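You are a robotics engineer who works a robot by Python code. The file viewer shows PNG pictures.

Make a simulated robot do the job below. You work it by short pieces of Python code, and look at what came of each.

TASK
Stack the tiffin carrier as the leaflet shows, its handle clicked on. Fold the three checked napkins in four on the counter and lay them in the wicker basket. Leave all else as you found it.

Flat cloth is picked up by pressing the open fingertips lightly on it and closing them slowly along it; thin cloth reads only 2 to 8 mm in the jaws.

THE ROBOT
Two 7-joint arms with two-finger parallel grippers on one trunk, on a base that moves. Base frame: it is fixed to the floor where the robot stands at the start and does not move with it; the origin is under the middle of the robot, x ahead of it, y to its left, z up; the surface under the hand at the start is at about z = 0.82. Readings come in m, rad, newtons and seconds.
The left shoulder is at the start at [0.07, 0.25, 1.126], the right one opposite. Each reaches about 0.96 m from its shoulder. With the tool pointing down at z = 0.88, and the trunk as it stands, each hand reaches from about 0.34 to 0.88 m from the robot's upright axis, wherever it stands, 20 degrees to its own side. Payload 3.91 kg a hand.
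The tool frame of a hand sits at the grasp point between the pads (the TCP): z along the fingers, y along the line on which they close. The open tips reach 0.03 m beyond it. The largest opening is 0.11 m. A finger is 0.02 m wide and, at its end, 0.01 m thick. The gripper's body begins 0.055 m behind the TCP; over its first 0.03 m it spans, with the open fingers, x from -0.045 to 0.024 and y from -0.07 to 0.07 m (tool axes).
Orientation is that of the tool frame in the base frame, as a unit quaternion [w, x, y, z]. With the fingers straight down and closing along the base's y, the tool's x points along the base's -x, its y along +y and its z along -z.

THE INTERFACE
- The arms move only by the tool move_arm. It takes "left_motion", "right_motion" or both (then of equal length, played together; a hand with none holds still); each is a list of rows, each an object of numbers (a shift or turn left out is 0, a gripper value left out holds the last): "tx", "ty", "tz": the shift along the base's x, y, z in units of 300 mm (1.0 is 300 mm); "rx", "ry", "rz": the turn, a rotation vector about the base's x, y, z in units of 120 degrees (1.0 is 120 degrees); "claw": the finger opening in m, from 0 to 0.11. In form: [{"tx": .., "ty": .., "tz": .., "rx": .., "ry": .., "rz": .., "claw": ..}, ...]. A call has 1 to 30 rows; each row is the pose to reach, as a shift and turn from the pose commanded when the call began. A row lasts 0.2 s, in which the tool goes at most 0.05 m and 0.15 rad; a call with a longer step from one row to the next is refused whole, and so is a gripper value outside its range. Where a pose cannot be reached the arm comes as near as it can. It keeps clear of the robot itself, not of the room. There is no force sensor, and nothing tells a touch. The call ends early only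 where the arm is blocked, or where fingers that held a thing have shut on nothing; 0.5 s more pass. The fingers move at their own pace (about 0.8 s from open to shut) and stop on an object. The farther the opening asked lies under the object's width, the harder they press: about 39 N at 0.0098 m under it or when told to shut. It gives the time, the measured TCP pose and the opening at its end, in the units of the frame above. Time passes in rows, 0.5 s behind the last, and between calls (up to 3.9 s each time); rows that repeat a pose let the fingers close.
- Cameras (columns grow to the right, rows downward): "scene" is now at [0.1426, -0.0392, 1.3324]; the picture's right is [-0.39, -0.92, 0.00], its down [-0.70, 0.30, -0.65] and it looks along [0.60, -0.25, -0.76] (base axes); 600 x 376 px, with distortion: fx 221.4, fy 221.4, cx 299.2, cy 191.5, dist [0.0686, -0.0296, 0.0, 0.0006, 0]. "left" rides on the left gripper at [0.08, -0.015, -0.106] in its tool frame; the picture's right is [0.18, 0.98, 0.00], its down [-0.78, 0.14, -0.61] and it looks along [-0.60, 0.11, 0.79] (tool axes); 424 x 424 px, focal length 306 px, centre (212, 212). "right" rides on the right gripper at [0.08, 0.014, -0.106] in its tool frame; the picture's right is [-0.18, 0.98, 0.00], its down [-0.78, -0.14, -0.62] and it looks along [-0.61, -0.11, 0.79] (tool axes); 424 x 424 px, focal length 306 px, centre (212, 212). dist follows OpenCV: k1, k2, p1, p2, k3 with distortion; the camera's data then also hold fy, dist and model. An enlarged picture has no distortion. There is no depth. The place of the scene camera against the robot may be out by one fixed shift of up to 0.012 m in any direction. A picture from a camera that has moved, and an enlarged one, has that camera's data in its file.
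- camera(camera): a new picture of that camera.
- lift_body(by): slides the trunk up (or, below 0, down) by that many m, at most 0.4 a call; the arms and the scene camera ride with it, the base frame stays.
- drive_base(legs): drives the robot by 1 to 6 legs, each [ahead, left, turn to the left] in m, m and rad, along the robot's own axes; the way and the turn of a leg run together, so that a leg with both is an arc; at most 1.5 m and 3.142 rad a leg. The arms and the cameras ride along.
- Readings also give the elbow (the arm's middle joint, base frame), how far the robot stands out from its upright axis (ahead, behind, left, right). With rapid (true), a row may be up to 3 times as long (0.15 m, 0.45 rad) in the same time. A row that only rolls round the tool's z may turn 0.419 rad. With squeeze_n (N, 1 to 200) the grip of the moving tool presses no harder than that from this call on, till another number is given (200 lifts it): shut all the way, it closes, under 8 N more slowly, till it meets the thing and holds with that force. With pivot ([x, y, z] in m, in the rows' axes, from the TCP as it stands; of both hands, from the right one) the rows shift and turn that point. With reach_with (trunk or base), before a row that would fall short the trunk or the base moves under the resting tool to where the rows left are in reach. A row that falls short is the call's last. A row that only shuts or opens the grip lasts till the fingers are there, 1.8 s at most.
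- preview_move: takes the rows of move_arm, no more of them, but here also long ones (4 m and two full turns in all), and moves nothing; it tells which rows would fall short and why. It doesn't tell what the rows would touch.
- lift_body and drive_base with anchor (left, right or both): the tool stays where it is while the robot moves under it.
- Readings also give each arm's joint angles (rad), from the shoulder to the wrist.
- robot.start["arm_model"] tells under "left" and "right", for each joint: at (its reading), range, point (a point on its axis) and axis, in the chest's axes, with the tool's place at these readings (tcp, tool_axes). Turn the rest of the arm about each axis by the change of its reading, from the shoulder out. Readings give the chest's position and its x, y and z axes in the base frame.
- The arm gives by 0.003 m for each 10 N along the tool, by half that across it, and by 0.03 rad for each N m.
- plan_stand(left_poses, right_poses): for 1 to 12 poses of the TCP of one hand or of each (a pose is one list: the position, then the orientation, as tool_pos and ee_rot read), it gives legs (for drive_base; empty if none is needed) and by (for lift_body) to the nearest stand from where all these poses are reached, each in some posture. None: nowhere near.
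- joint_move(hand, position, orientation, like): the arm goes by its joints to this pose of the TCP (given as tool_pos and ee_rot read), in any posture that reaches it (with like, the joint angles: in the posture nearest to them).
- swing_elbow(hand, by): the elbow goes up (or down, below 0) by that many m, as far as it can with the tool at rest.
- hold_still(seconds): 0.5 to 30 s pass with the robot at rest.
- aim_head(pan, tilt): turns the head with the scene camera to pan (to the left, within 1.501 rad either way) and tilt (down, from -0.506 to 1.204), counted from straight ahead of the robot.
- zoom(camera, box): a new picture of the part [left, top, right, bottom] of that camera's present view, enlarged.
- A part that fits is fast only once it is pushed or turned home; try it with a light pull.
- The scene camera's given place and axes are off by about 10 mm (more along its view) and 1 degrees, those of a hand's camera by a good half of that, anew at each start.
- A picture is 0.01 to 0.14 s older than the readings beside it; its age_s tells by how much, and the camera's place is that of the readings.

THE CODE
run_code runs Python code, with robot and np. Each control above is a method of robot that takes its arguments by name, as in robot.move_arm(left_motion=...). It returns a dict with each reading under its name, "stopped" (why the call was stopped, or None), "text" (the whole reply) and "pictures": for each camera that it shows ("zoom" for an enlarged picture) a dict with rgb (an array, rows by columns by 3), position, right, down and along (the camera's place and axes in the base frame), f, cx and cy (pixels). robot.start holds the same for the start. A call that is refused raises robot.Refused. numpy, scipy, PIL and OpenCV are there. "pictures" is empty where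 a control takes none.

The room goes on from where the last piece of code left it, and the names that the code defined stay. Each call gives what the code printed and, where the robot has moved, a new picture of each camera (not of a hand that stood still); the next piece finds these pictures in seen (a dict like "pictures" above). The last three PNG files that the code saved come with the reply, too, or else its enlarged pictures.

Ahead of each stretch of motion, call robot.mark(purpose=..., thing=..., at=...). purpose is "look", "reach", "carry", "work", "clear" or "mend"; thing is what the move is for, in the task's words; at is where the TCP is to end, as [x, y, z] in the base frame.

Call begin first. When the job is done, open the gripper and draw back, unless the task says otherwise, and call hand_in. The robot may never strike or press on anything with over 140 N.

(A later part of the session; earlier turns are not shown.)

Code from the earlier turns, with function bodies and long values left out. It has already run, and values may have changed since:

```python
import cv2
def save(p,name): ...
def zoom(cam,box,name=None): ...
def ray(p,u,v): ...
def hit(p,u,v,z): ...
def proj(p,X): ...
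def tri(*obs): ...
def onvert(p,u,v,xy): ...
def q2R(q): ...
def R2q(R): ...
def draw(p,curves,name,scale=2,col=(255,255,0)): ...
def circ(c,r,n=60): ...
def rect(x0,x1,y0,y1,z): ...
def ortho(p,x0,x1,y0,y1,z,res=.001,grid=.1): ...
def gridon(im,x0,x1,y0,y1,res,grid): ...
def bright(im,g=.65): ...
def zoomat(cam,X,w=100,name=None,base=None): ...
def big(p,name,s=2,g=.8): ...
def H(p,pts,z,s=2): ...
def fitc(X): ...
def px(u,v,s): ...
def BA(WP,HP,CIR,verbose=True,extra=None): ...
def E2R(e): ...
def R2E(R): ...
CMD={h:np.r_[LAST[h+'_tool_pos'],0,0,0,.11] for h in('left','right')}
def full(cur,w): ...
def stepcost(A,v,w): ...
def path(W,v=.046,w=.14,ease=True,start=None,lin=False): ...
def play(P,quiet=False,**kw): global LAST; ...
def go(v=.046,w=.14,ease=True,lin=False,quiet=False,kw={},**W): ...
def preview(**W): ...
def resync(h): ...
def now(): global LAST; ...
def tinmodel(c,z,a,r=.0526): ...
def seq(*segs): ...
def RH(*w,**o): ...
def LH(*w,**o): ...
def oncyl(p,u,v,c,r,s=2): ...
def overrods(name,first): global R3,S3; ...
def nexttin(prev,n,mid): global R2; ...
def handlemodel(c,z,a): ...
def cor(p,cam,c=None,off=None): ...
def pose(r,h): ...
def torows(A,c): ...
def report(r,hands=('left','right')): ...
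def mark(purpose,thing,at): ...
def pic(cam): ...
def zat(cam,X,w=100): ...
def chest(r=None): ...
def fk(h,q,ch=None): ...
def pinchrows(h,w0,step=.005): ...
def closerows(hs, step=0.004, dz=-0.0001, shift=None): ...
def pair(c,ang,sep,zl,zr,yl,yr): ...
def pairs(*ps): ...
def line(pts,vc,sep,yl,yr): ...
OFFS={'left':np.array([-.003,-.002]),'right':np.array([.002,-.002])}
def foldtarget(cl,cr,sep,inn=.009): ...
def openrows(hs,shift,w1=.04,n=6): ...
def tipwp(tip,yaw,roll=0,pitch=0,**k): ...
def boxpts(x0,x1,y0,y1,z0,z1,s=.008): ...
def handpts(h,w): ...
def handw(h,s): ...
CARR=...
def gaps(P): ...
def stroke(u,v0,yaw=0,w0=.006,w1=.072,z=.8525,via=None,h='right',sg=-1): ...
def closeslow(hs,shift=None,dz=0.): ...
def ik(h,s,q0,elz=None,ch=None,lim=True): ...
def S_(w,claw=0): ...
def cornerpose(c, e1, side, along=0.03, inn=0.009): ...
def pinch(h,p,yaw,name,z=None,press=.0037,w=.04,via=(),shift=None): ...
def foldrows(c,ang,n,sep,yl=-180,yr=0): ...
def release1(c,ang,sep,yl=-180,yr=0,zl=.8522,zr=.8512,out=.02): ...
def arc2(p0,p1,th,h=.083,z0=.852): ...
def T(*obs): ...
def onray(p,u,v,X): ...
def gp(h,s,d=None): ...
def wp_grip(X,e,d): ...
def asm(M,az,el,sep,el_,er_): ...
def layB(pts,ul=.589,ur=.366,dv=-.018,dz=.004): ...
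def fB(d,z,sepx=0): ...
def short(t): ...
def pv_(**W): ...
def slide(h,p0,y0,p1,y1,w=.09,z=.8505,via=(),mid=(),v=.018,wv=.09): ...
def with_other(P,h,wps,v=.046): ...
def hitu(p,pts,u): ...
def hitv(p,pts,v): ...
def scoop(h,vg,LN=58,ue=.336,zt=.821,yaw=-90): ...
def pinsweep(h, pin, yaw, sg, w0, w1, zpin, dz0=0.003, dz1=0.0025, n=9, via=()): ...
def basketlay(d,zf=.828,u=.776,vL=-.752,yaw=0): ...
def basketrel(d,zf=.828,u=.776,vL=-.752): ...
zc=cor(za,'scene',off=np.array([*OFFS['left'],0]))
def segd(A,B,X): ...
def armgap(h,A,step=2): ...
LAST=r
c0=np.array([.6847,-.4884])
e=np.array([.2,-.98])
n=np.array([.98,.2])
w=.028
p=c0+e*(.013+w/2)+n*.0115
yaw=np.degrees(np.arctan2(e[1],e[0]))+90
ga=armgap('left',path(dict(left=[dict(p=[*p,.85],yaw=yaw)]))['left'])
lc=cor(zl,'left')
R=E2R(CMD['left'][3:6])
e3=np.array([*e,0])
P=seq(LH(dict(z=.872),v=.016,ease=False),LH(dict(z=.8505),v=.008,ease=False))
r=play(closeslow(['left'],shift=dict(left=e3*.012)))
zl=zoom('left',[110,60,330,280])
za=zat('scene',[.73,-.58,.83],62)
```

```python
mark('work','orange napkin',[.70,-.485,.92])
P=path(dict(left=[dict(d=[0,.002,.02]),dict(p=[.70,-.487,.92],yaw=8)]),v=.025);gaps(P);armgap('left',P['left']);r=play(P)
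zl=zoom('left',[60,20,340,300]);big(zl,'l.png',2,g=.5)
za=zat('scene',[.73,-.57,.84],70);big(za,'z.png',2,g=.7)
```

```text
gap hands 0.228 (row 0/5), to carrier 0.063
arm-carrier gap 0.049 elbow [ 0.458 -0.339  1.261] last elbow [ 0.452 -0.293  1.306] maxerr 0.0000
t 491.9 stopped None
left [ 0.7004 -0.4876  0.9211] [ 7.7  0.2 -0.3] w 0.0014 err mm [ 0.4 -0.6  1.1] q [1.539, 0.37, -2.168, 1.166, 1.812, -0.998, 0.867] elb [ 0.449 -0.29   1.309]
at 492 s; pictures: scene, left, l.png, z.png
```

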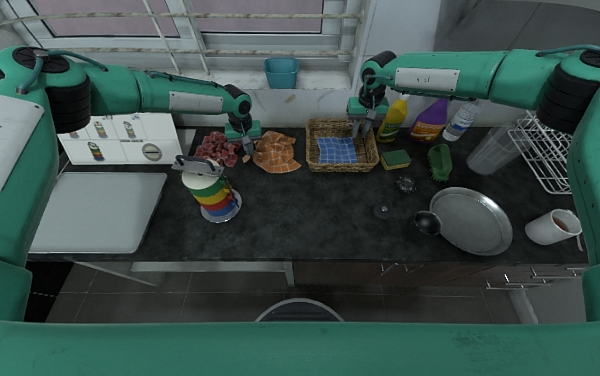

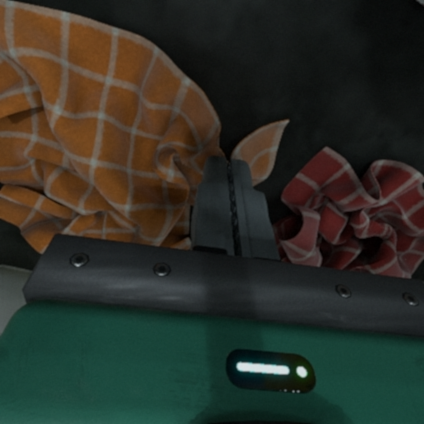

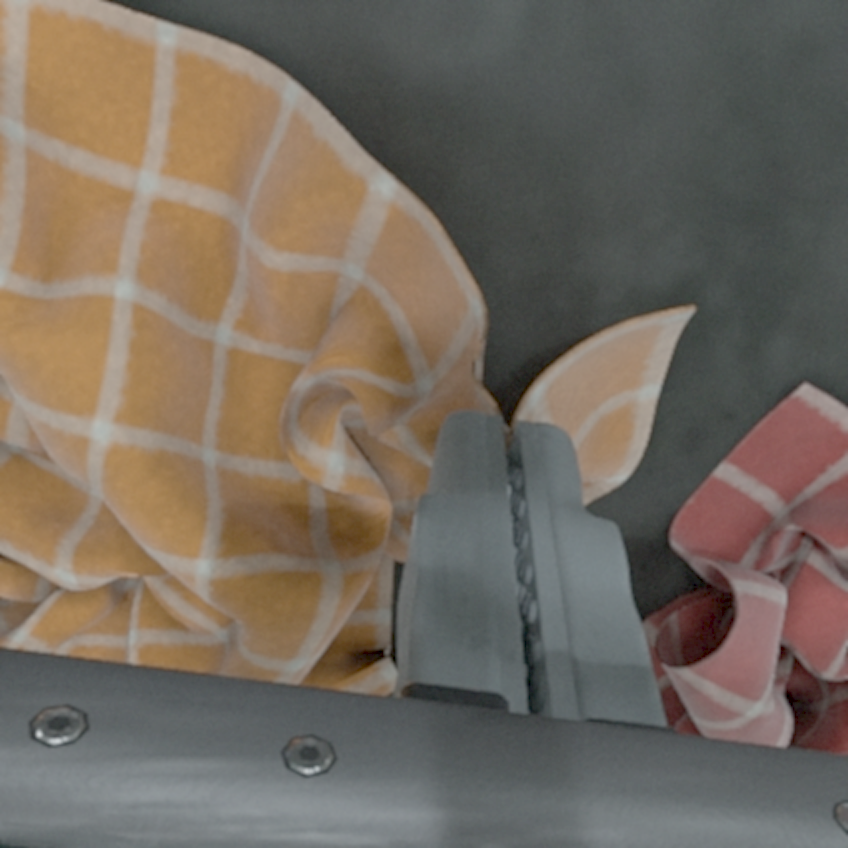

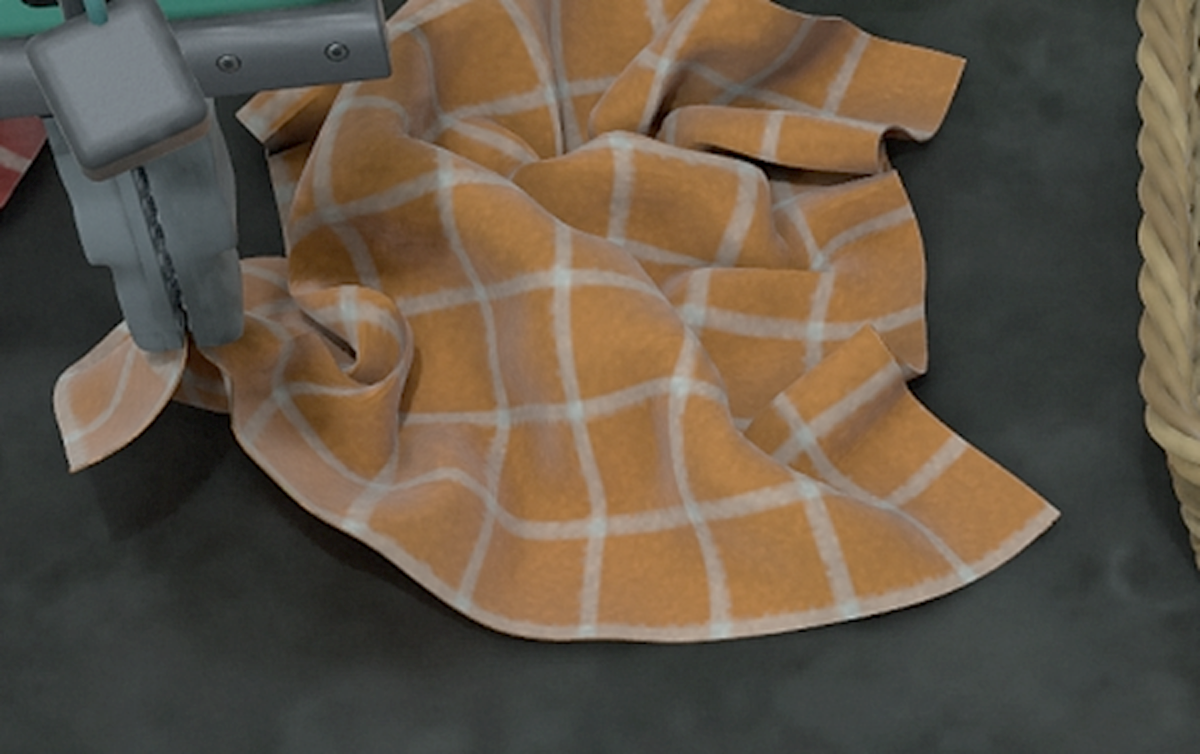

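```python
zc=cor(za,'scene',off=np.array([*OFFS['right'],0]));Q=H(zc,[(1059,513),(847,614),(958,443),(967,577)],.823);print(Q.round(4))
p,ang=cornerpose(Q[0],Q[1],Q[2],along=.033,inn=.007);yaw=ang-90;print(p,ang)
e=np.array([np.cos(np.radians(ang)),np.sin(np.radians(ang)),0])
W=[dict(p=[.70,-.72,.985],yaw=yaw*.7,claw=.04),dict(p=[p[0],p[1]-.004,.90],yaw=yaw)]
print(pv_(right=W+[dict(p=[*p,.848])]));P=path(dict(right=W),v=.04);g=gaps(P);assert min(g)>.02
mark('reach','orange napkin',[*p,.851]);r=play(P)
zr=zoom('right',[90,40,330,280]);big(zr,'r.png',2,g=.55)
def footprint(cam,pz,p,yaw,w,z=.823):
    c=cor(pz,cam);R=E2R([yaw,0,0]);im=bright(cv2.resize(pz['rgb'],None,fx=2,fy=2,interpolation=cv2.INTER_CUBIC),.55).copy()
    for s in(1,-1):
        X=[np.array([*p,z])+R@[x,s*y,0] for x,y in((.01,w/2),(.01,w/2+.01),(-.01,w/2+.01),(-.01,w/2))]
        cv2.polylines(im,[(proj(c,np.array(X))*2).round().astype(np.int32)],True,(0,255,0),1)
    save(im,cam[0]+'.png')
footprint('right',zr,p,yaw,.04)
```

```text
[[ 0.7051 -0.6777  0.823 ]
 [ 0.6763 -0.6295  0.823 ]
 [ 0.7259 -0.6543  0.823 ]
 [ 0.6867 -0.6566  0.823 ]]
[ 0.6931 -0.6439] 120.81749645403237
OK
gap hands 0.026 (row 8/9), to carrier 0.063
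t 494.9 stopped None
right [ 0.6935 -0.6487  0.9006] [30.8  0.2 -0.2] w 0.0386 err mm [ 0.5 -0.9  0.6] q [1.354, 0.005, -1.92, 0.876, -1.522, 1.164, -2.779] elb [ 0.461 -0.902  1.24 ]
at 495 s; pictures: scene, right, r.png
```

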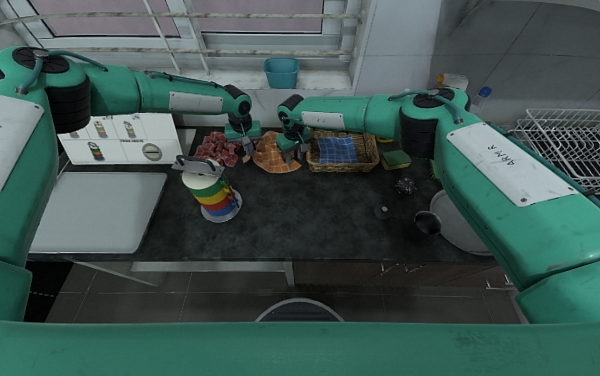

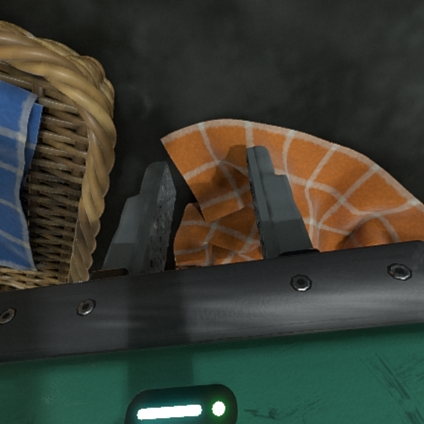

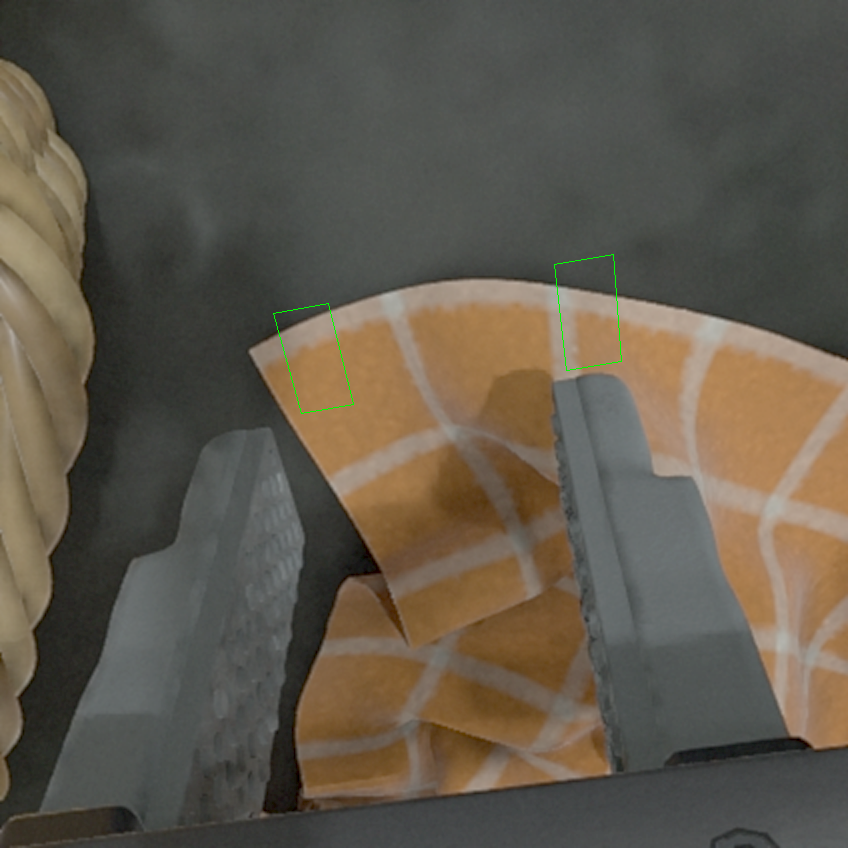

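```python
n=np.array([e[1],-e[0],0]);p2=p+n[:2]*.003-e[:2]*.001;print(n)
P=seq(RH(dict(p=[*p2,.864],claw=.04),v=.02,ease=False),RH(dict(z=.8487),v=.008,ease=False));g=gaps(P);assert min(g)>.018
r=play(P)
r=play(closeslow(['right'],shift=dict(right=-n*.013)))
zr=zoom('right',[110,60,330,280]);big(zr,'r.png',2,g=.55)
```

```text
[0.8588 0.5123 0.    ]
gap hands 0.022 (row 1/4), to carrier 0.063
t 496.2 stopped None
right [ 0.6968 -0.6437  0.8548] [30.8 -0.1 -0.6] w 0.0386 err mm [ 0.6 -0.5  6.1] q [1.265, -0.07, -1.927, 0.7, -1.532, 1.124, -2.859] elb [ 0.449 -0.873  1.206]
t 498.2 stopped None
right [ 0.6865 -0.6489  0.8546] [31.  -0.4 -0.5] w 0.0017 err mm [1.5 0.9 5.9] q [1.279, -0.024, -1.939, 0.799, -1.552, 1.107, -2.803] elb [ 0.452 -0.891  1.211]
at 498 s; pictures: scene, right, r.png
```

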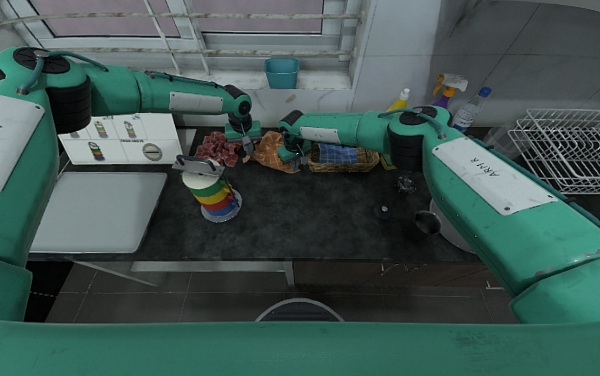

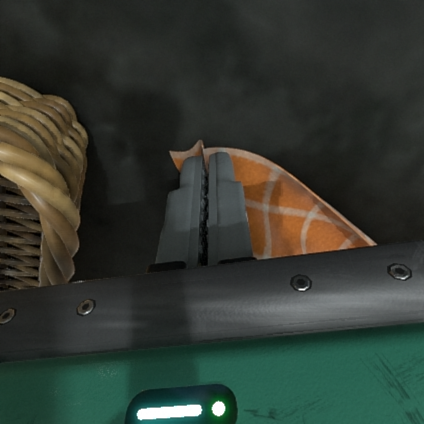

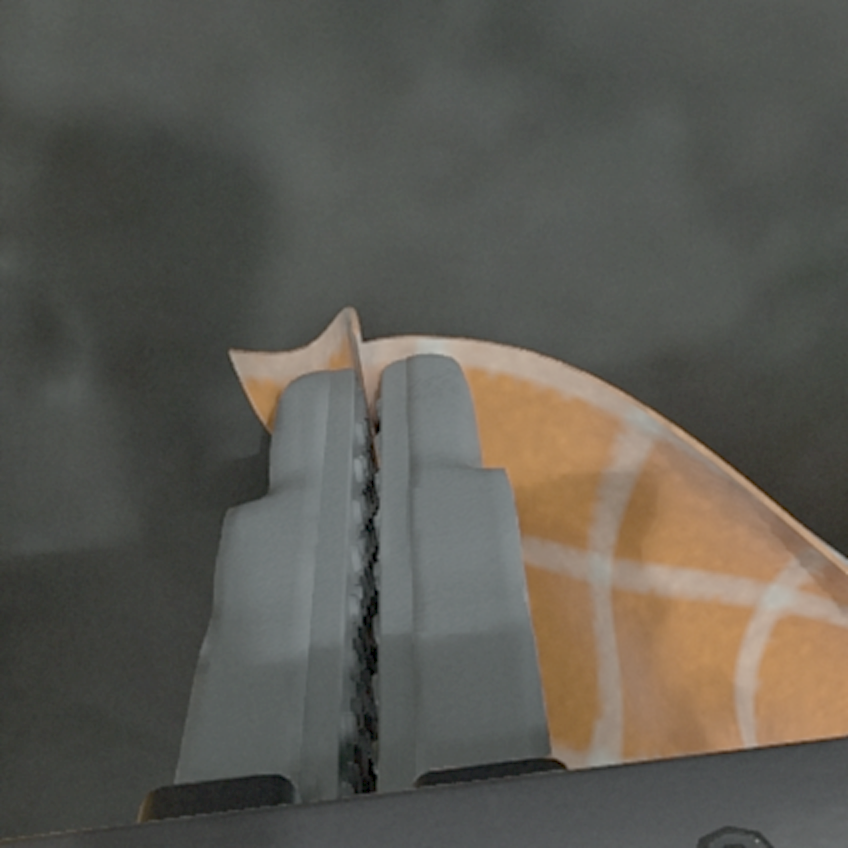

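```python
ps={c:pic(c) for c in ['scene','left','right']}
for c in ps: big(ps[c],c+'.png')
```

```text
at 498 s; pictures: scene.png, left.png, right.png
```

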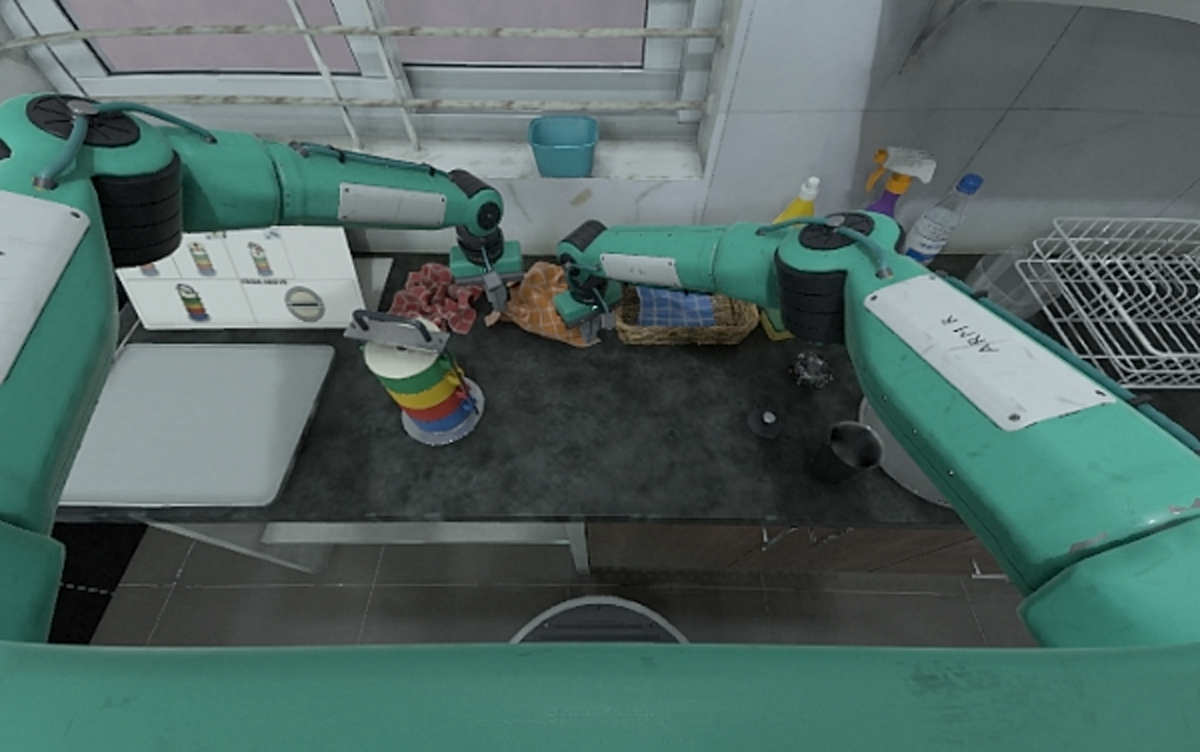

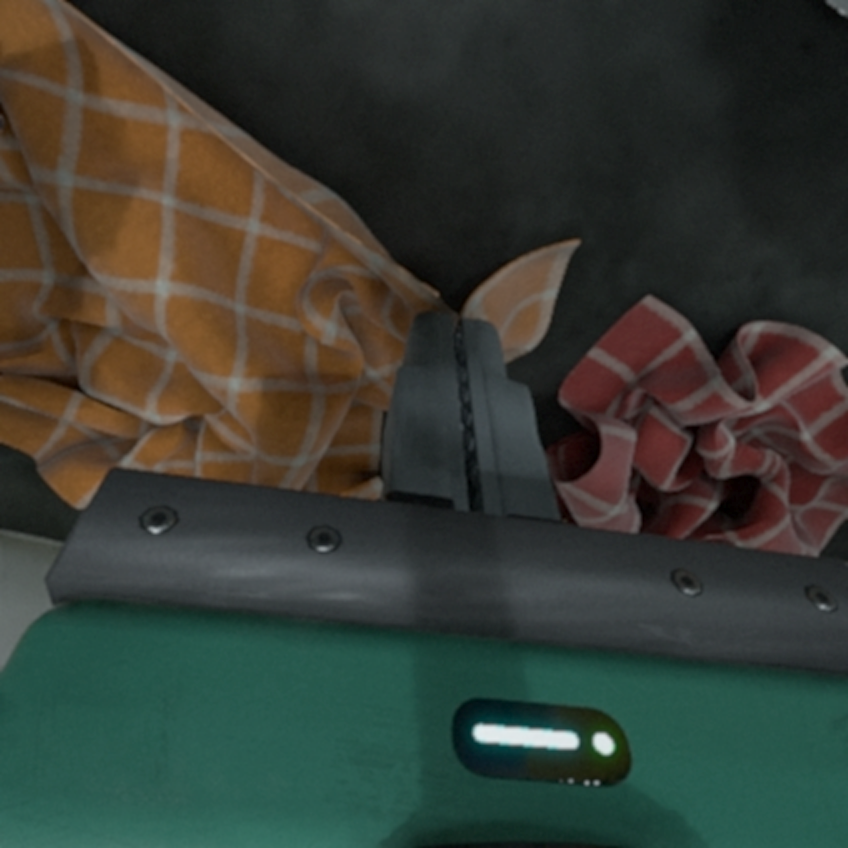

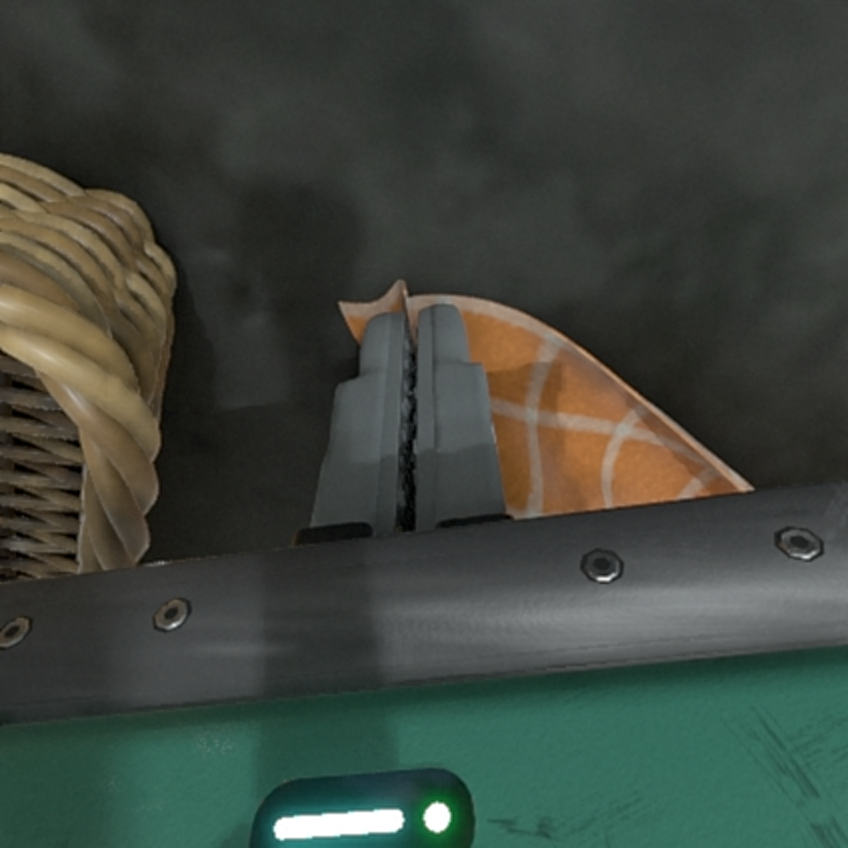

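```python
sep=.174
def pr(c,ang,zl,zr=None,dl=0,dr=0,s=None): return (c,ang,s or sep,zl,zl if zr is None else zr,ang-90+dl,ang-90+dr)
W=pairs(pr([.690,-.570],85,.945,.915,10,28,.172),pr([.675,-.578],80,.99,.985,6,12),pr([.61,-.60],57,1.10),pr([.53,-.59],22,1.175),pr([.493,-.56],0,1.18))
P=path(W,v=.034,w=.1)
print(len(P['left']));gaps(P);armgap('left',P['left']);armgap('right',P['right']);print(pv_(**W))
d=np.linalg.norm(P['left'][:,:3]-P['right'][:,:3],axis=1);print(d.round(3))
for i in range(0,len(d),2): print(i,end=' ');gaps({h:P[h][i:i+1] for h in P})
```

```text
24
gap hands 0.032 (row 0/24), to carrier 0.056
arm-carrier gap 0.087 elbow [ 0.451 -0.29   1.309] last elbow [ 0.412 -0.239  1.446] maxerr 0.0000
arm-carrier gap 0.200 elbow [ 0.455 -0.894  1.216] last elbow [ 0.448 -0.914  1.472] maxerr 0.0000
OK
[0.176 0.175 0.175 0.175 0.175 0.174 0.174 0.173 0.172 0.172 0.172 0.173 0.174 0.174 0.173 0.172 0.172 0.173 0.174 0.174 0.174 0.174 0.174 0.174]
0 gap hands 0.032 (row 0/1), to carrier 0.061
2 gap hands 0.039 (row 0/1), to carrier 0.056
4 gap hands 0.042 (row 0/1), to carrier 0.063
6 gap hands 0.043 (row 0/1), to carrier 0.065
8 gap hands 0.043 (row 0/1), to carrier 0.082
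10 gap hands 0.044 (row 0/1), to carrier 0.111
12 gap hands 0.046 (row 0/1), to carrier 0.125
14 gap hands 0.045 (row 0/1), to carrier 0.140
16 gap hands 0.044 (row 0/1), to carrier 0.151
18 gap hands 0.046 (row 0/1), to carrier 0.153
20 gap hands 0.046 (row 0/1), to carrier 0.150
22 gap hands 0.046 (row 0/1), to carrier 0.147
at 498 s; pictures: scene
```

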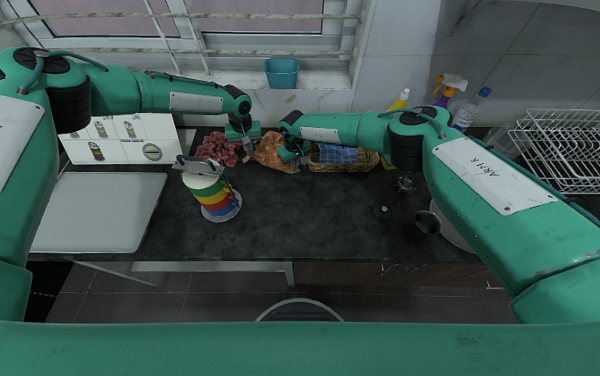

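```python
mark('carry','orange napkin',[.58,-.56,1.18])
r=play(P)
ps={c:pic(c) for c in ['scene','left','right']}
for c in ps: big(ps[c],c+'.png')
```

```text
t 504.1 stopped None
left [ 0.5796 -0.5603  1.1802] [-89.9  -0.   -0.3] w 0.0014 err mm [-0.4 -0.3  0.2] q [1.918, 0.513, -1.925, 1.747, 1.845, -1.353, -0.422] elb [ 0.409 -0.239  1.448]
right [ 0.4059 -0.5602  1.1802] [-89.8   0.2  -0.2] w 0.002 err mm [-0.1 -0.2  0.2] q [1.963, 0.035, -1.81, 1.878, -1.25, 1.25, 0.171] elb [ 0.443 -0.913  1.482]
at 504 s; pictures: scene, right, left, scene.png, left.png, right.png
```

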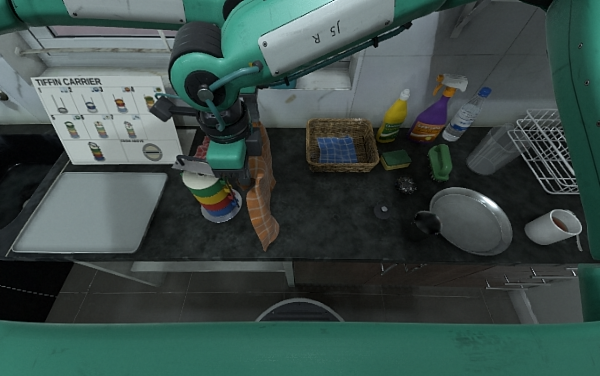

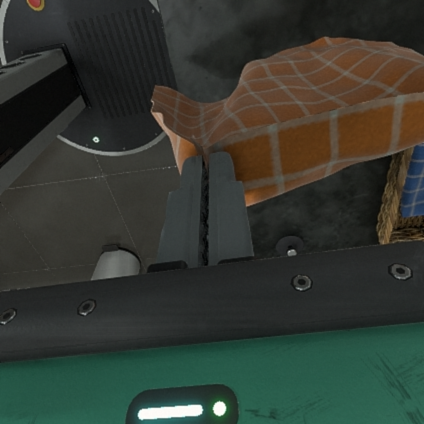

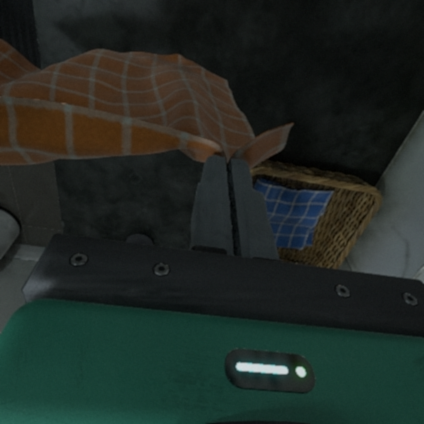

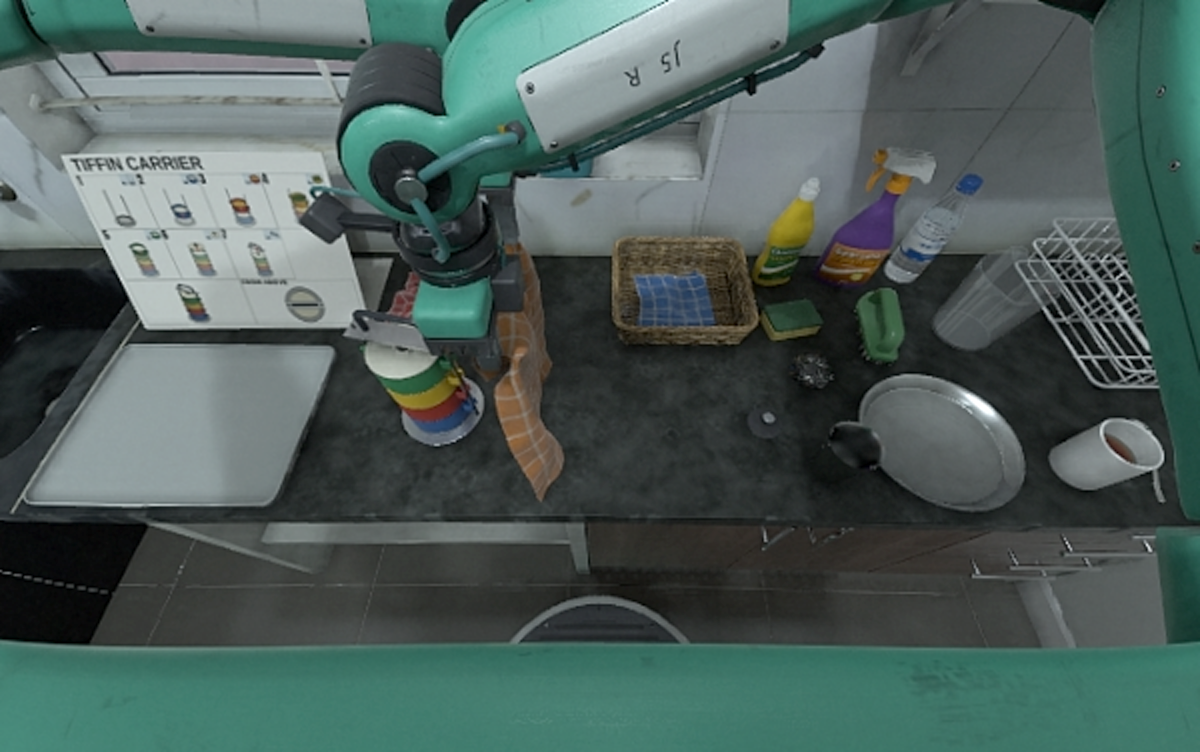

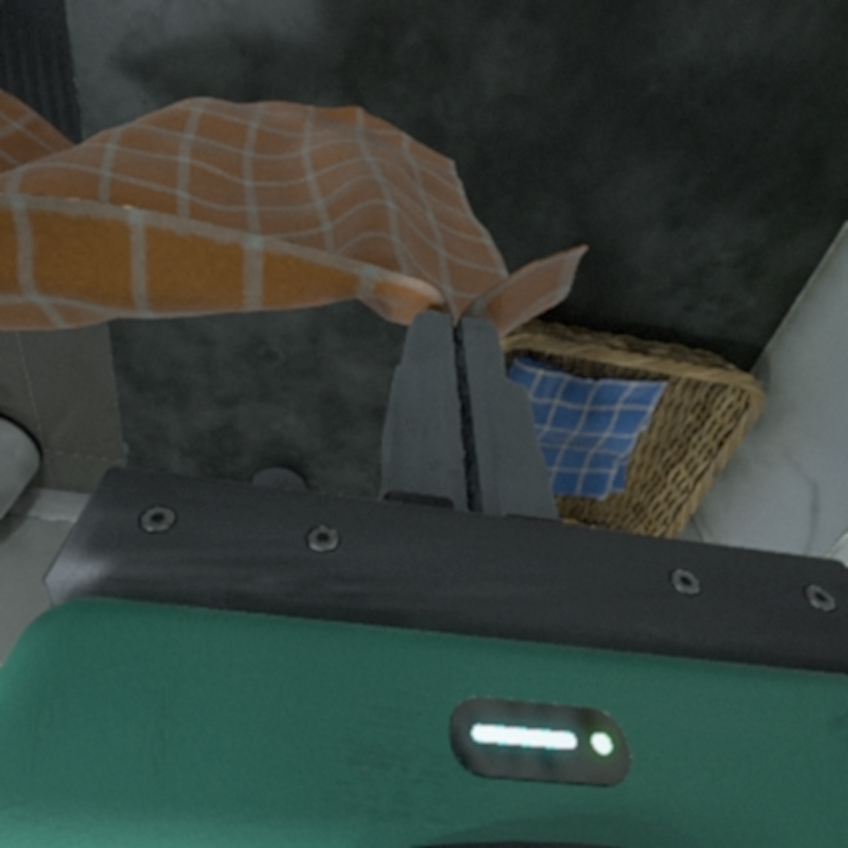

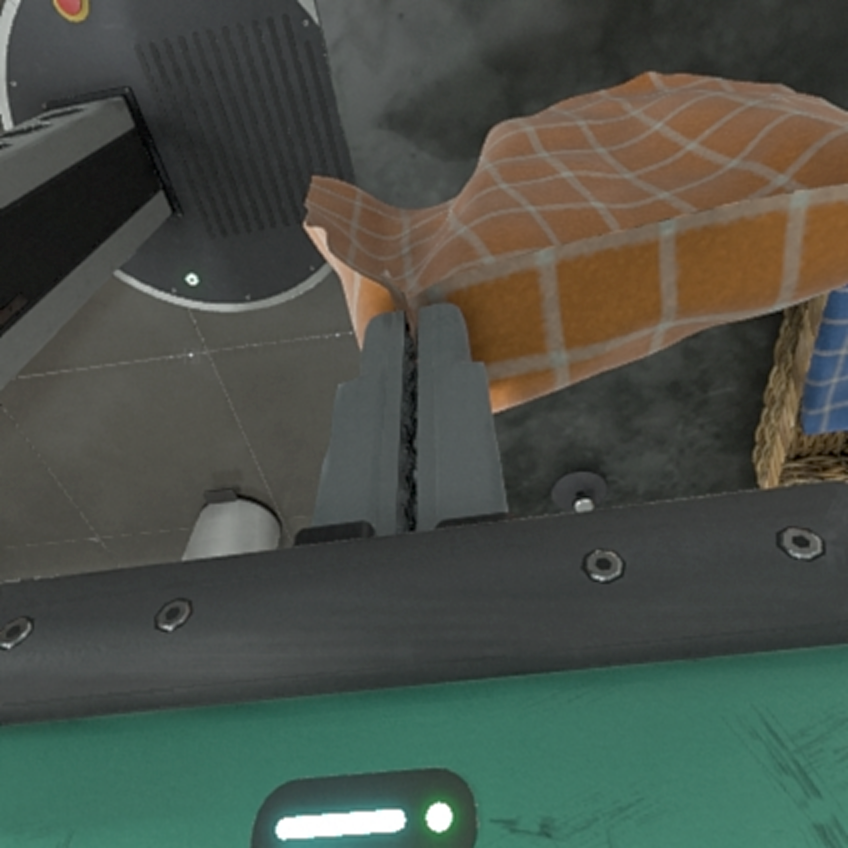

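```python
z1=zoom('left',[0,20,310,210]);save(bright(z1['rgb'],.55),'a.png')
z2=zoom('right',[140,20,424,220]);save(bright(z2['rgb'],.8),'b.png')
z3=zoom('scene',[200,110,330,260]);save(bright(z3['rgb'],.7),'c.png')
```

```text
at 507 s; pictures: a.png, b.png, c.png
```

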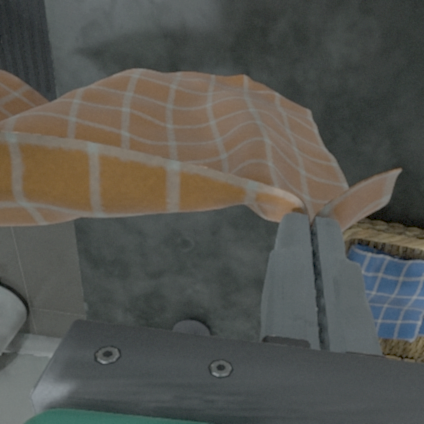

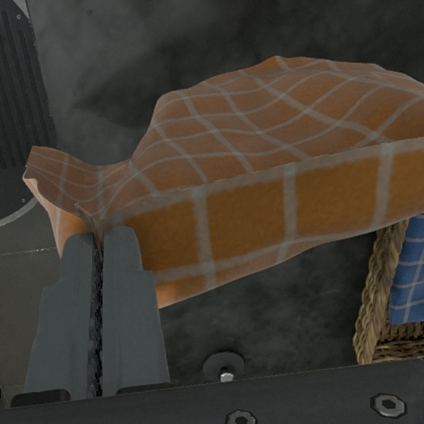

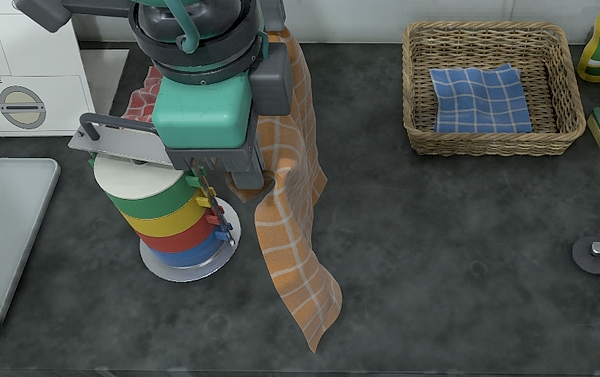

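```python
ps={c:pic(c) for c in ['scene','left','right']}
for c in ps: big(ps[c],c+'.png',g=.65)
S,L,R_=[cor(ps[c],c) for c in ['scene','left','right']]
print(T((S,543,500),(R_,312,177)));print(T((S,552,366),(L,455,162)))
print(T((L,205,98),(R_,655,73)))
print('left outer corner',onray(L,586,246,np.array([.6,-.55,1.15])))
```

```text
(array([ 0.3374, -0.5828,  0.9017]), array([0.0068, 0.0068]))
(array([ 0.5981, -0.5848,  0.8592]), array([0.0028, 0.0028]))
(array([ 0.4893, -0.5295,  1.0556]), array([0.0033, 0.0033]))
left outer corner [ 0.6084 -0.5284  1.1455]
at 507 s; pictures: scene.png, left.png, right.png
```

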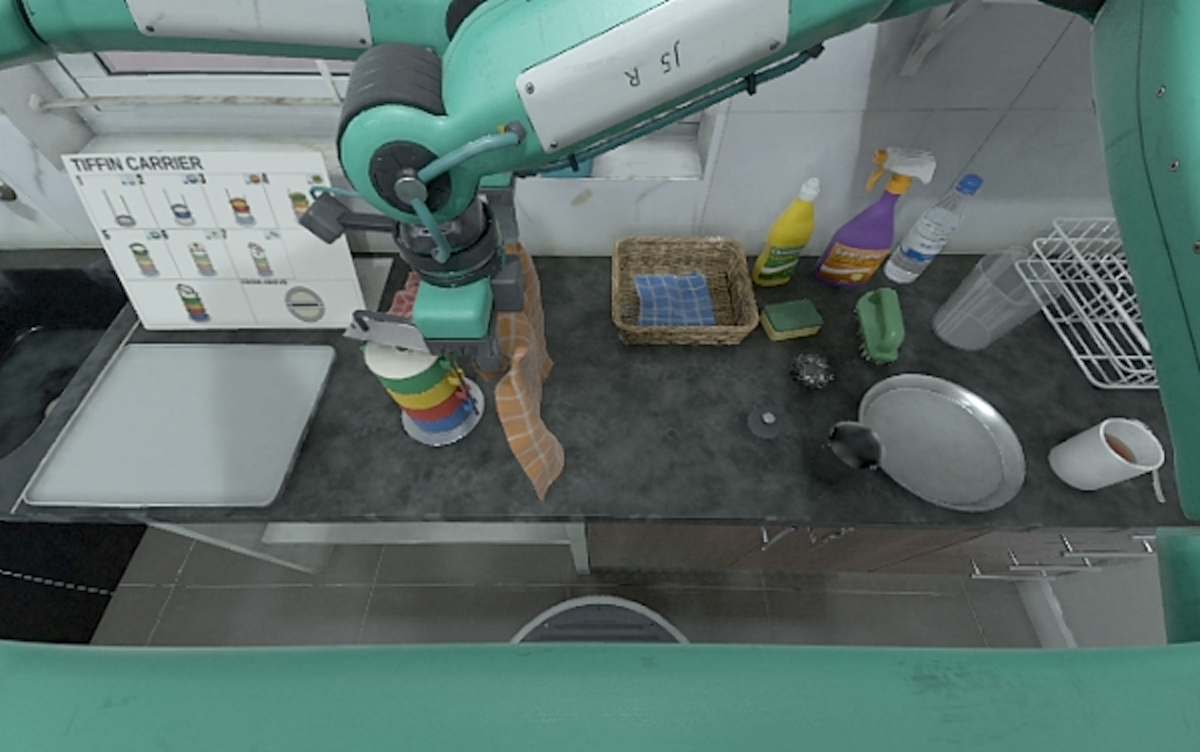

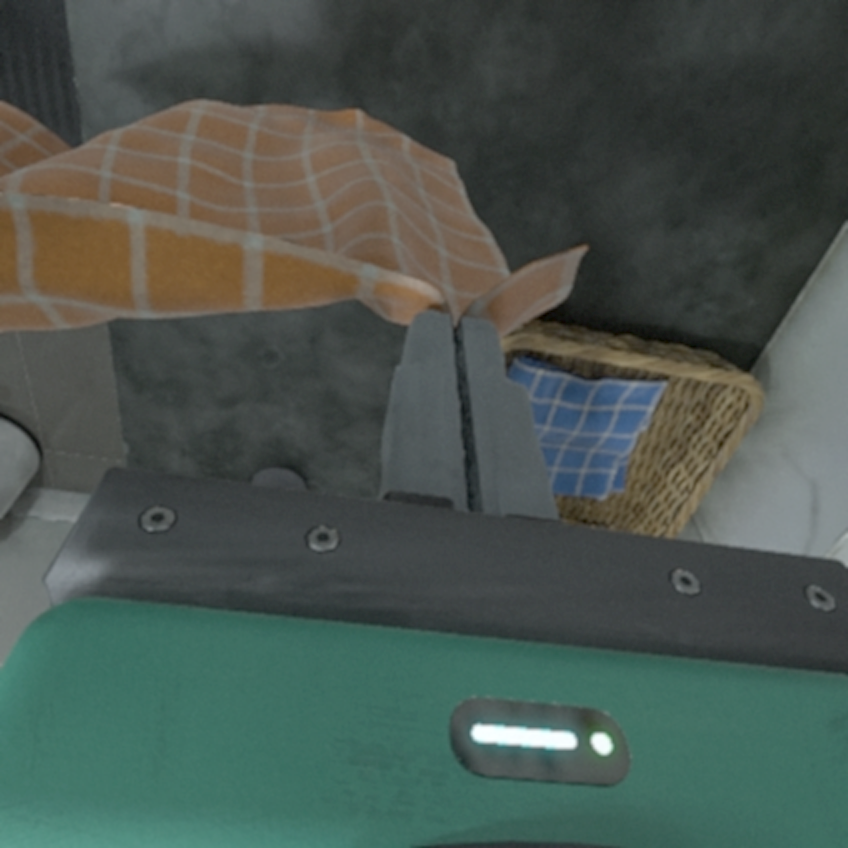

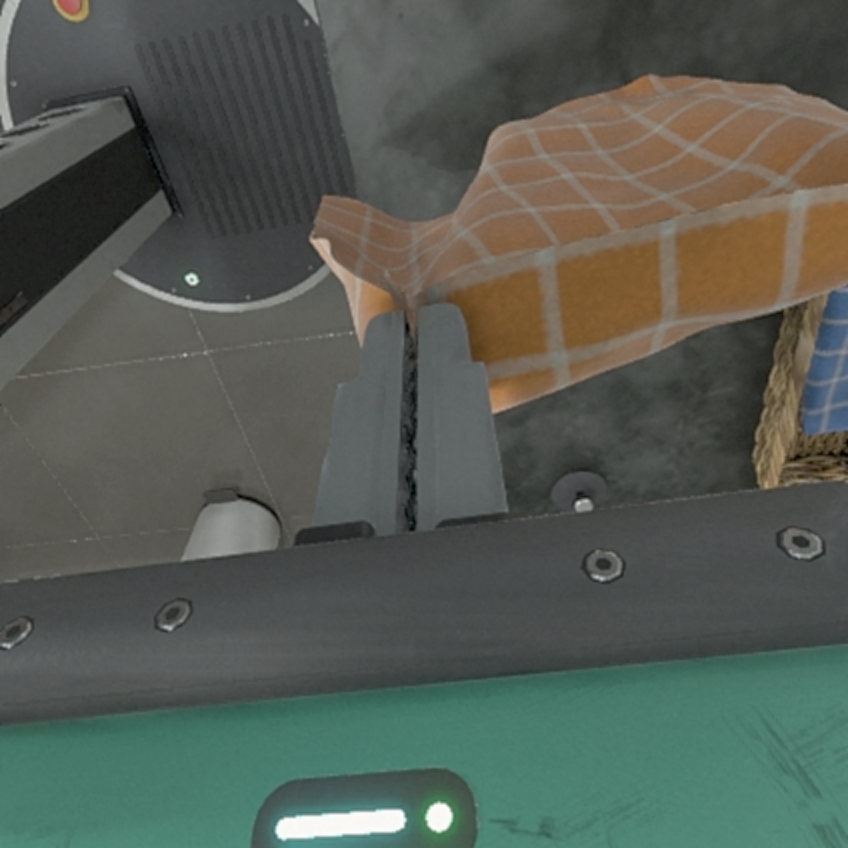

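```python
def layH(pts,ul,ur,dzl=0.):
    return dict(left=[dict(p=[ul,v,z+.03+dzl],yaw=-90) for v,z in pts],right=[dict(p=[ur,v,z+.03],yaw=-90) for v,z in pts])
W=layH([(-.562,1.125),(-.595,1.085),(-.668,1.033),(-.755,.975)],.592,.418,.007)
P=path(W,v=.024);print(len(P['left']));gaps(P);armgap('left',P['left']);print(pv_(**W))
mark('work','orange napkin',[.592,-.755,1.01])
r=play(P)
ps={c:pic(c) for c in ['scene','left','right']}
for c in ps: big(ps[c],c+'.png',g=.65)
```

```text
13
gap hands 0.046 (row 2/13), to carrier 0.142
arm-carrier gap 0.203 elbow [ 0.472 -0.432  1.339] last elbow [ 0.472 -0.432  1.339] maxerr 0.0000
OK
t 510.8 stopped None
left [ 0.5916 -0.7553  1.0122] [-89.9   0.1  -0.3] w 0.0014 err mm [-0.4 -0.3  0.2] q [1.614, 0.017, -1.979, 1.339, 1.716, -1.187, -0.286] elb [ 0.47  -0.431  1.342]
right [ 0.418  -0.7553  1.0055] [-90.   -0.2  -0.2] w 0.002 err mm [-0.  -0.3  0.5] q [1.792, 0.403, -2.222, 2.147, -1.709, 0.995, 0.148] elb [ 0.439 -1.062  1.403]
at 511 s; pictures: scene, right, left, scene.png, left.png, right.png
```

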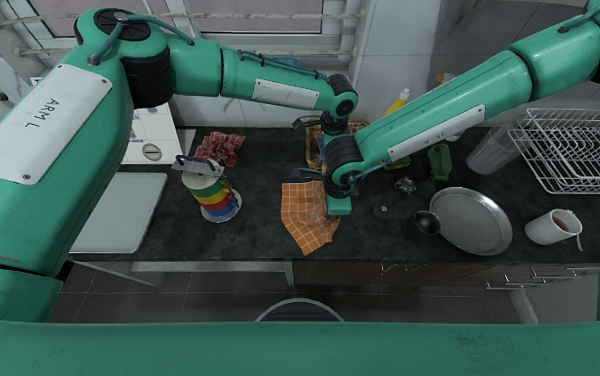

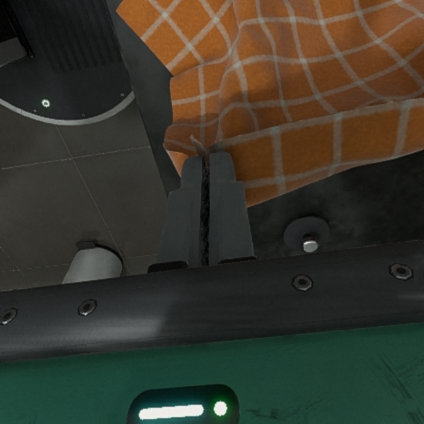

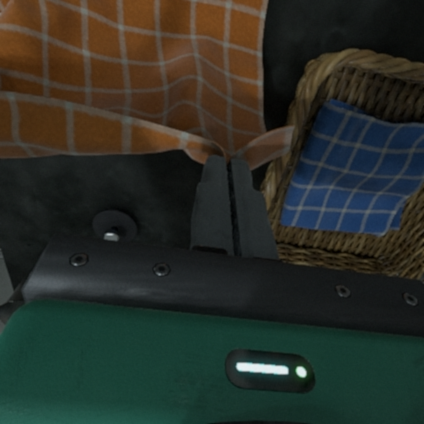

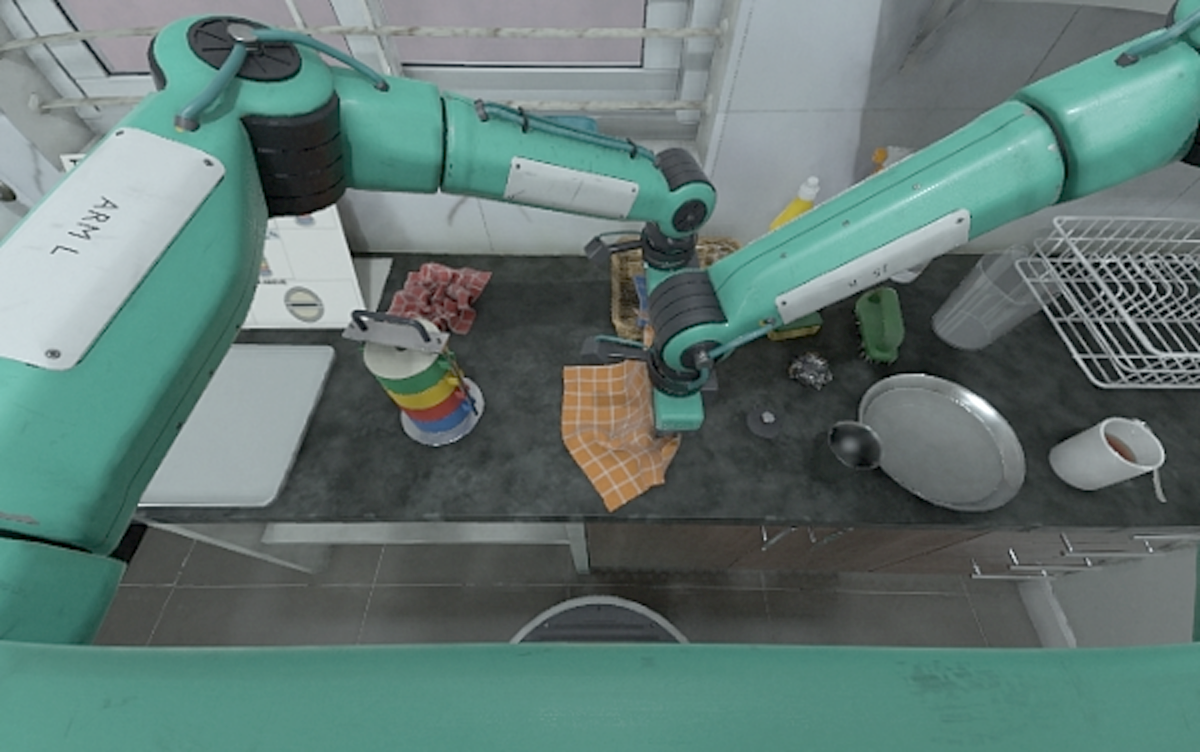

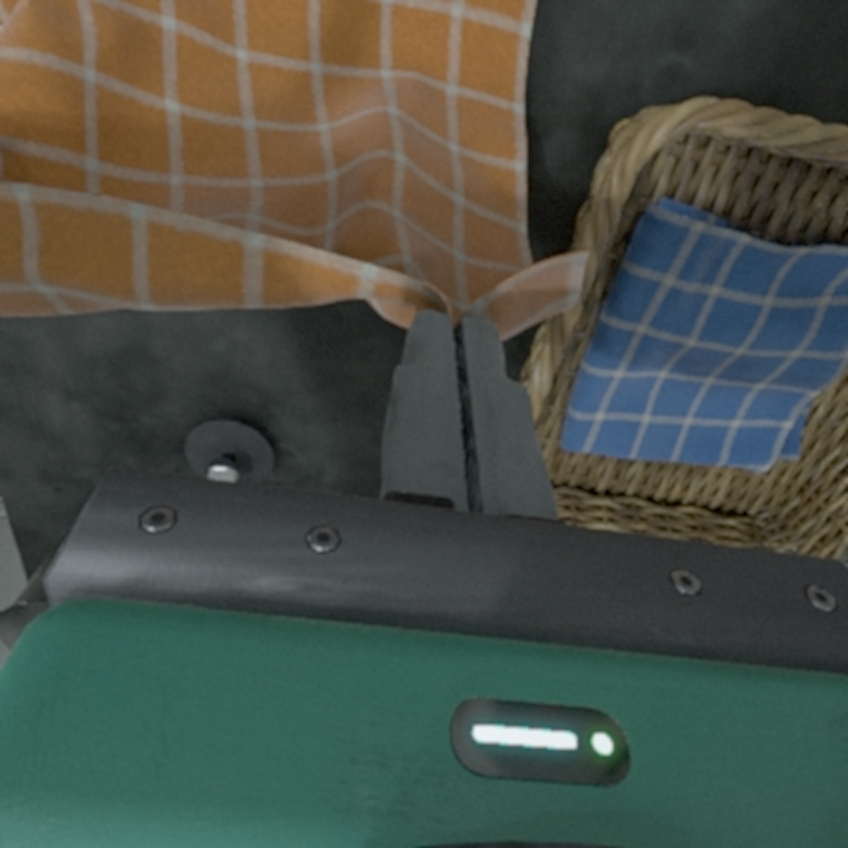

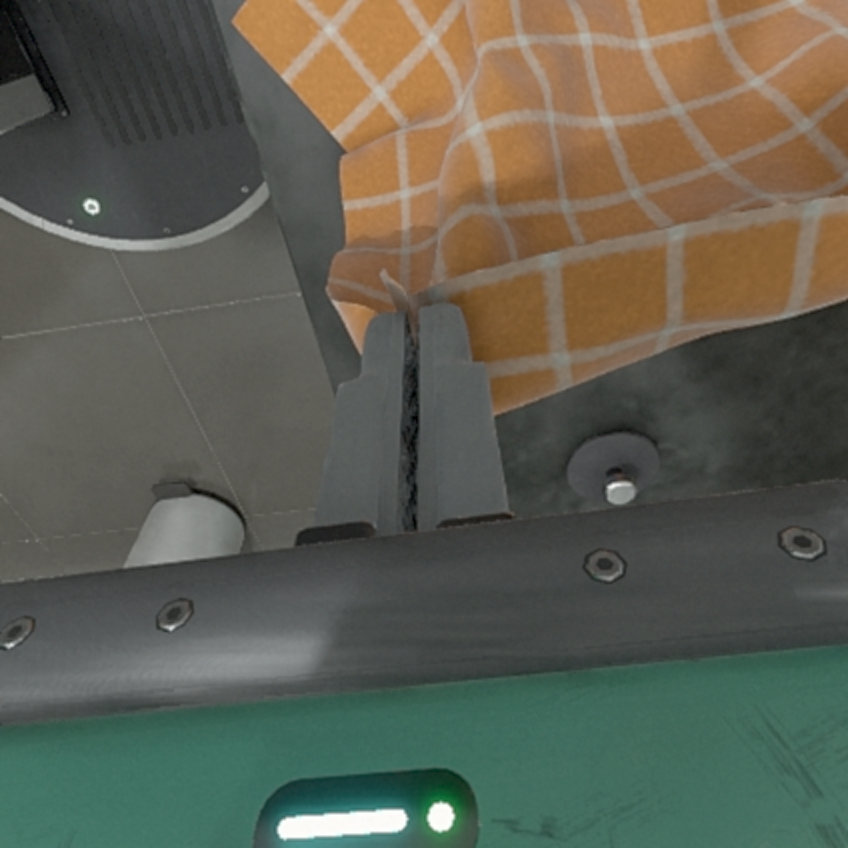

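```python
S,L,R_=[cor(ps[c],c) for c in ['scene','left','right']]
print(H(S,[(563,366),(562,410),(563,437),(585,475),(610,511),(662,484),(645,361)],.822).round(3))
print(H(R_,[(233,20),(345,153)],.822).round(3));print(H(L,[(535,0),(525,120)],.822).round(3))
z3=zoom('scene',[260,165,380,275]);save(bright(z3['rgb'],.7),'c.png')
```

```text
[[ 0.621 -0.6    0.822]
 [ 0.527 -0.602  0.822]
 [ 0.474 -0.606  0.822]
 [ 0.407 -0.645  0.822]
 [ 0.348 -0.685  0.822]
 [ 0.391 -0.769  0.822]
 [ 0.632 -0.755  0.822]]
[[ 0.353 -0.686  0.822]
 [ 0.384 -0.742  0.822]]
[[ 0.617 -0.681  0.822]
 [ 0.626 -0.725  0.822]]
at 511 s; pictures: c.png
```

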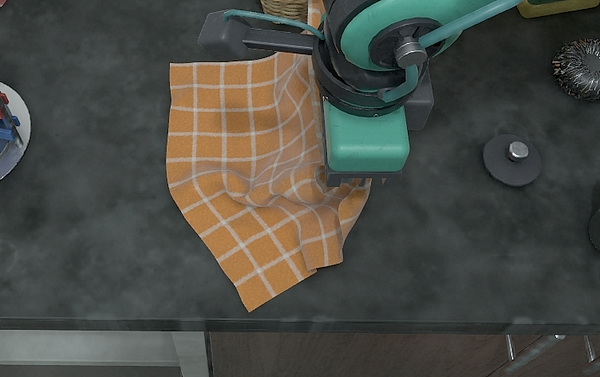

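```python
W=layH([(-.81,.975),(-.868,.966)],.598,.424,.004)
P=path(W,v=.022);print(len(P['left']));gaps(P);print(pv_(**W))
mark('work','orange napkin',[.598,-.868,1.0])
r=play(P)
ps={c:pic(c) for c in ['scene','left','right']}
z3=zoom('scene',[270,165,390,275]);save(bright(z3['rgb'],.7),'c.png')
for c in ['left','right']: big(ps[c],c+'.png',g=.65)
```

```text
7
gap hands 0.046 (row 0/7), to carrier 0.210
OK
t 512.7 stopped None
left [ 0.598  -0.8687  1.0002] [-89.9   0.1  -0.3] w 0.0014 err mm [ 0.  -0.7  0.2] q [1.529, -0.276, -1.957, 0.955, 1.761, -1.244, -0.365] elb [ 0.45  -0.546  1.308]
right [ 0.424  -0.8686  0.9961] [-89.9  -0.1  -0.4] w 0.002 err mm [ 0.  -0.6  0.1] q [1.702, 0.785, -2.18, 2.215, -1.82, 1.11, -0.112] elb [ 0.366 -1.19   1.359]
at 513 s; pictures: scene, right, left, c.png, left.png, right.png
```

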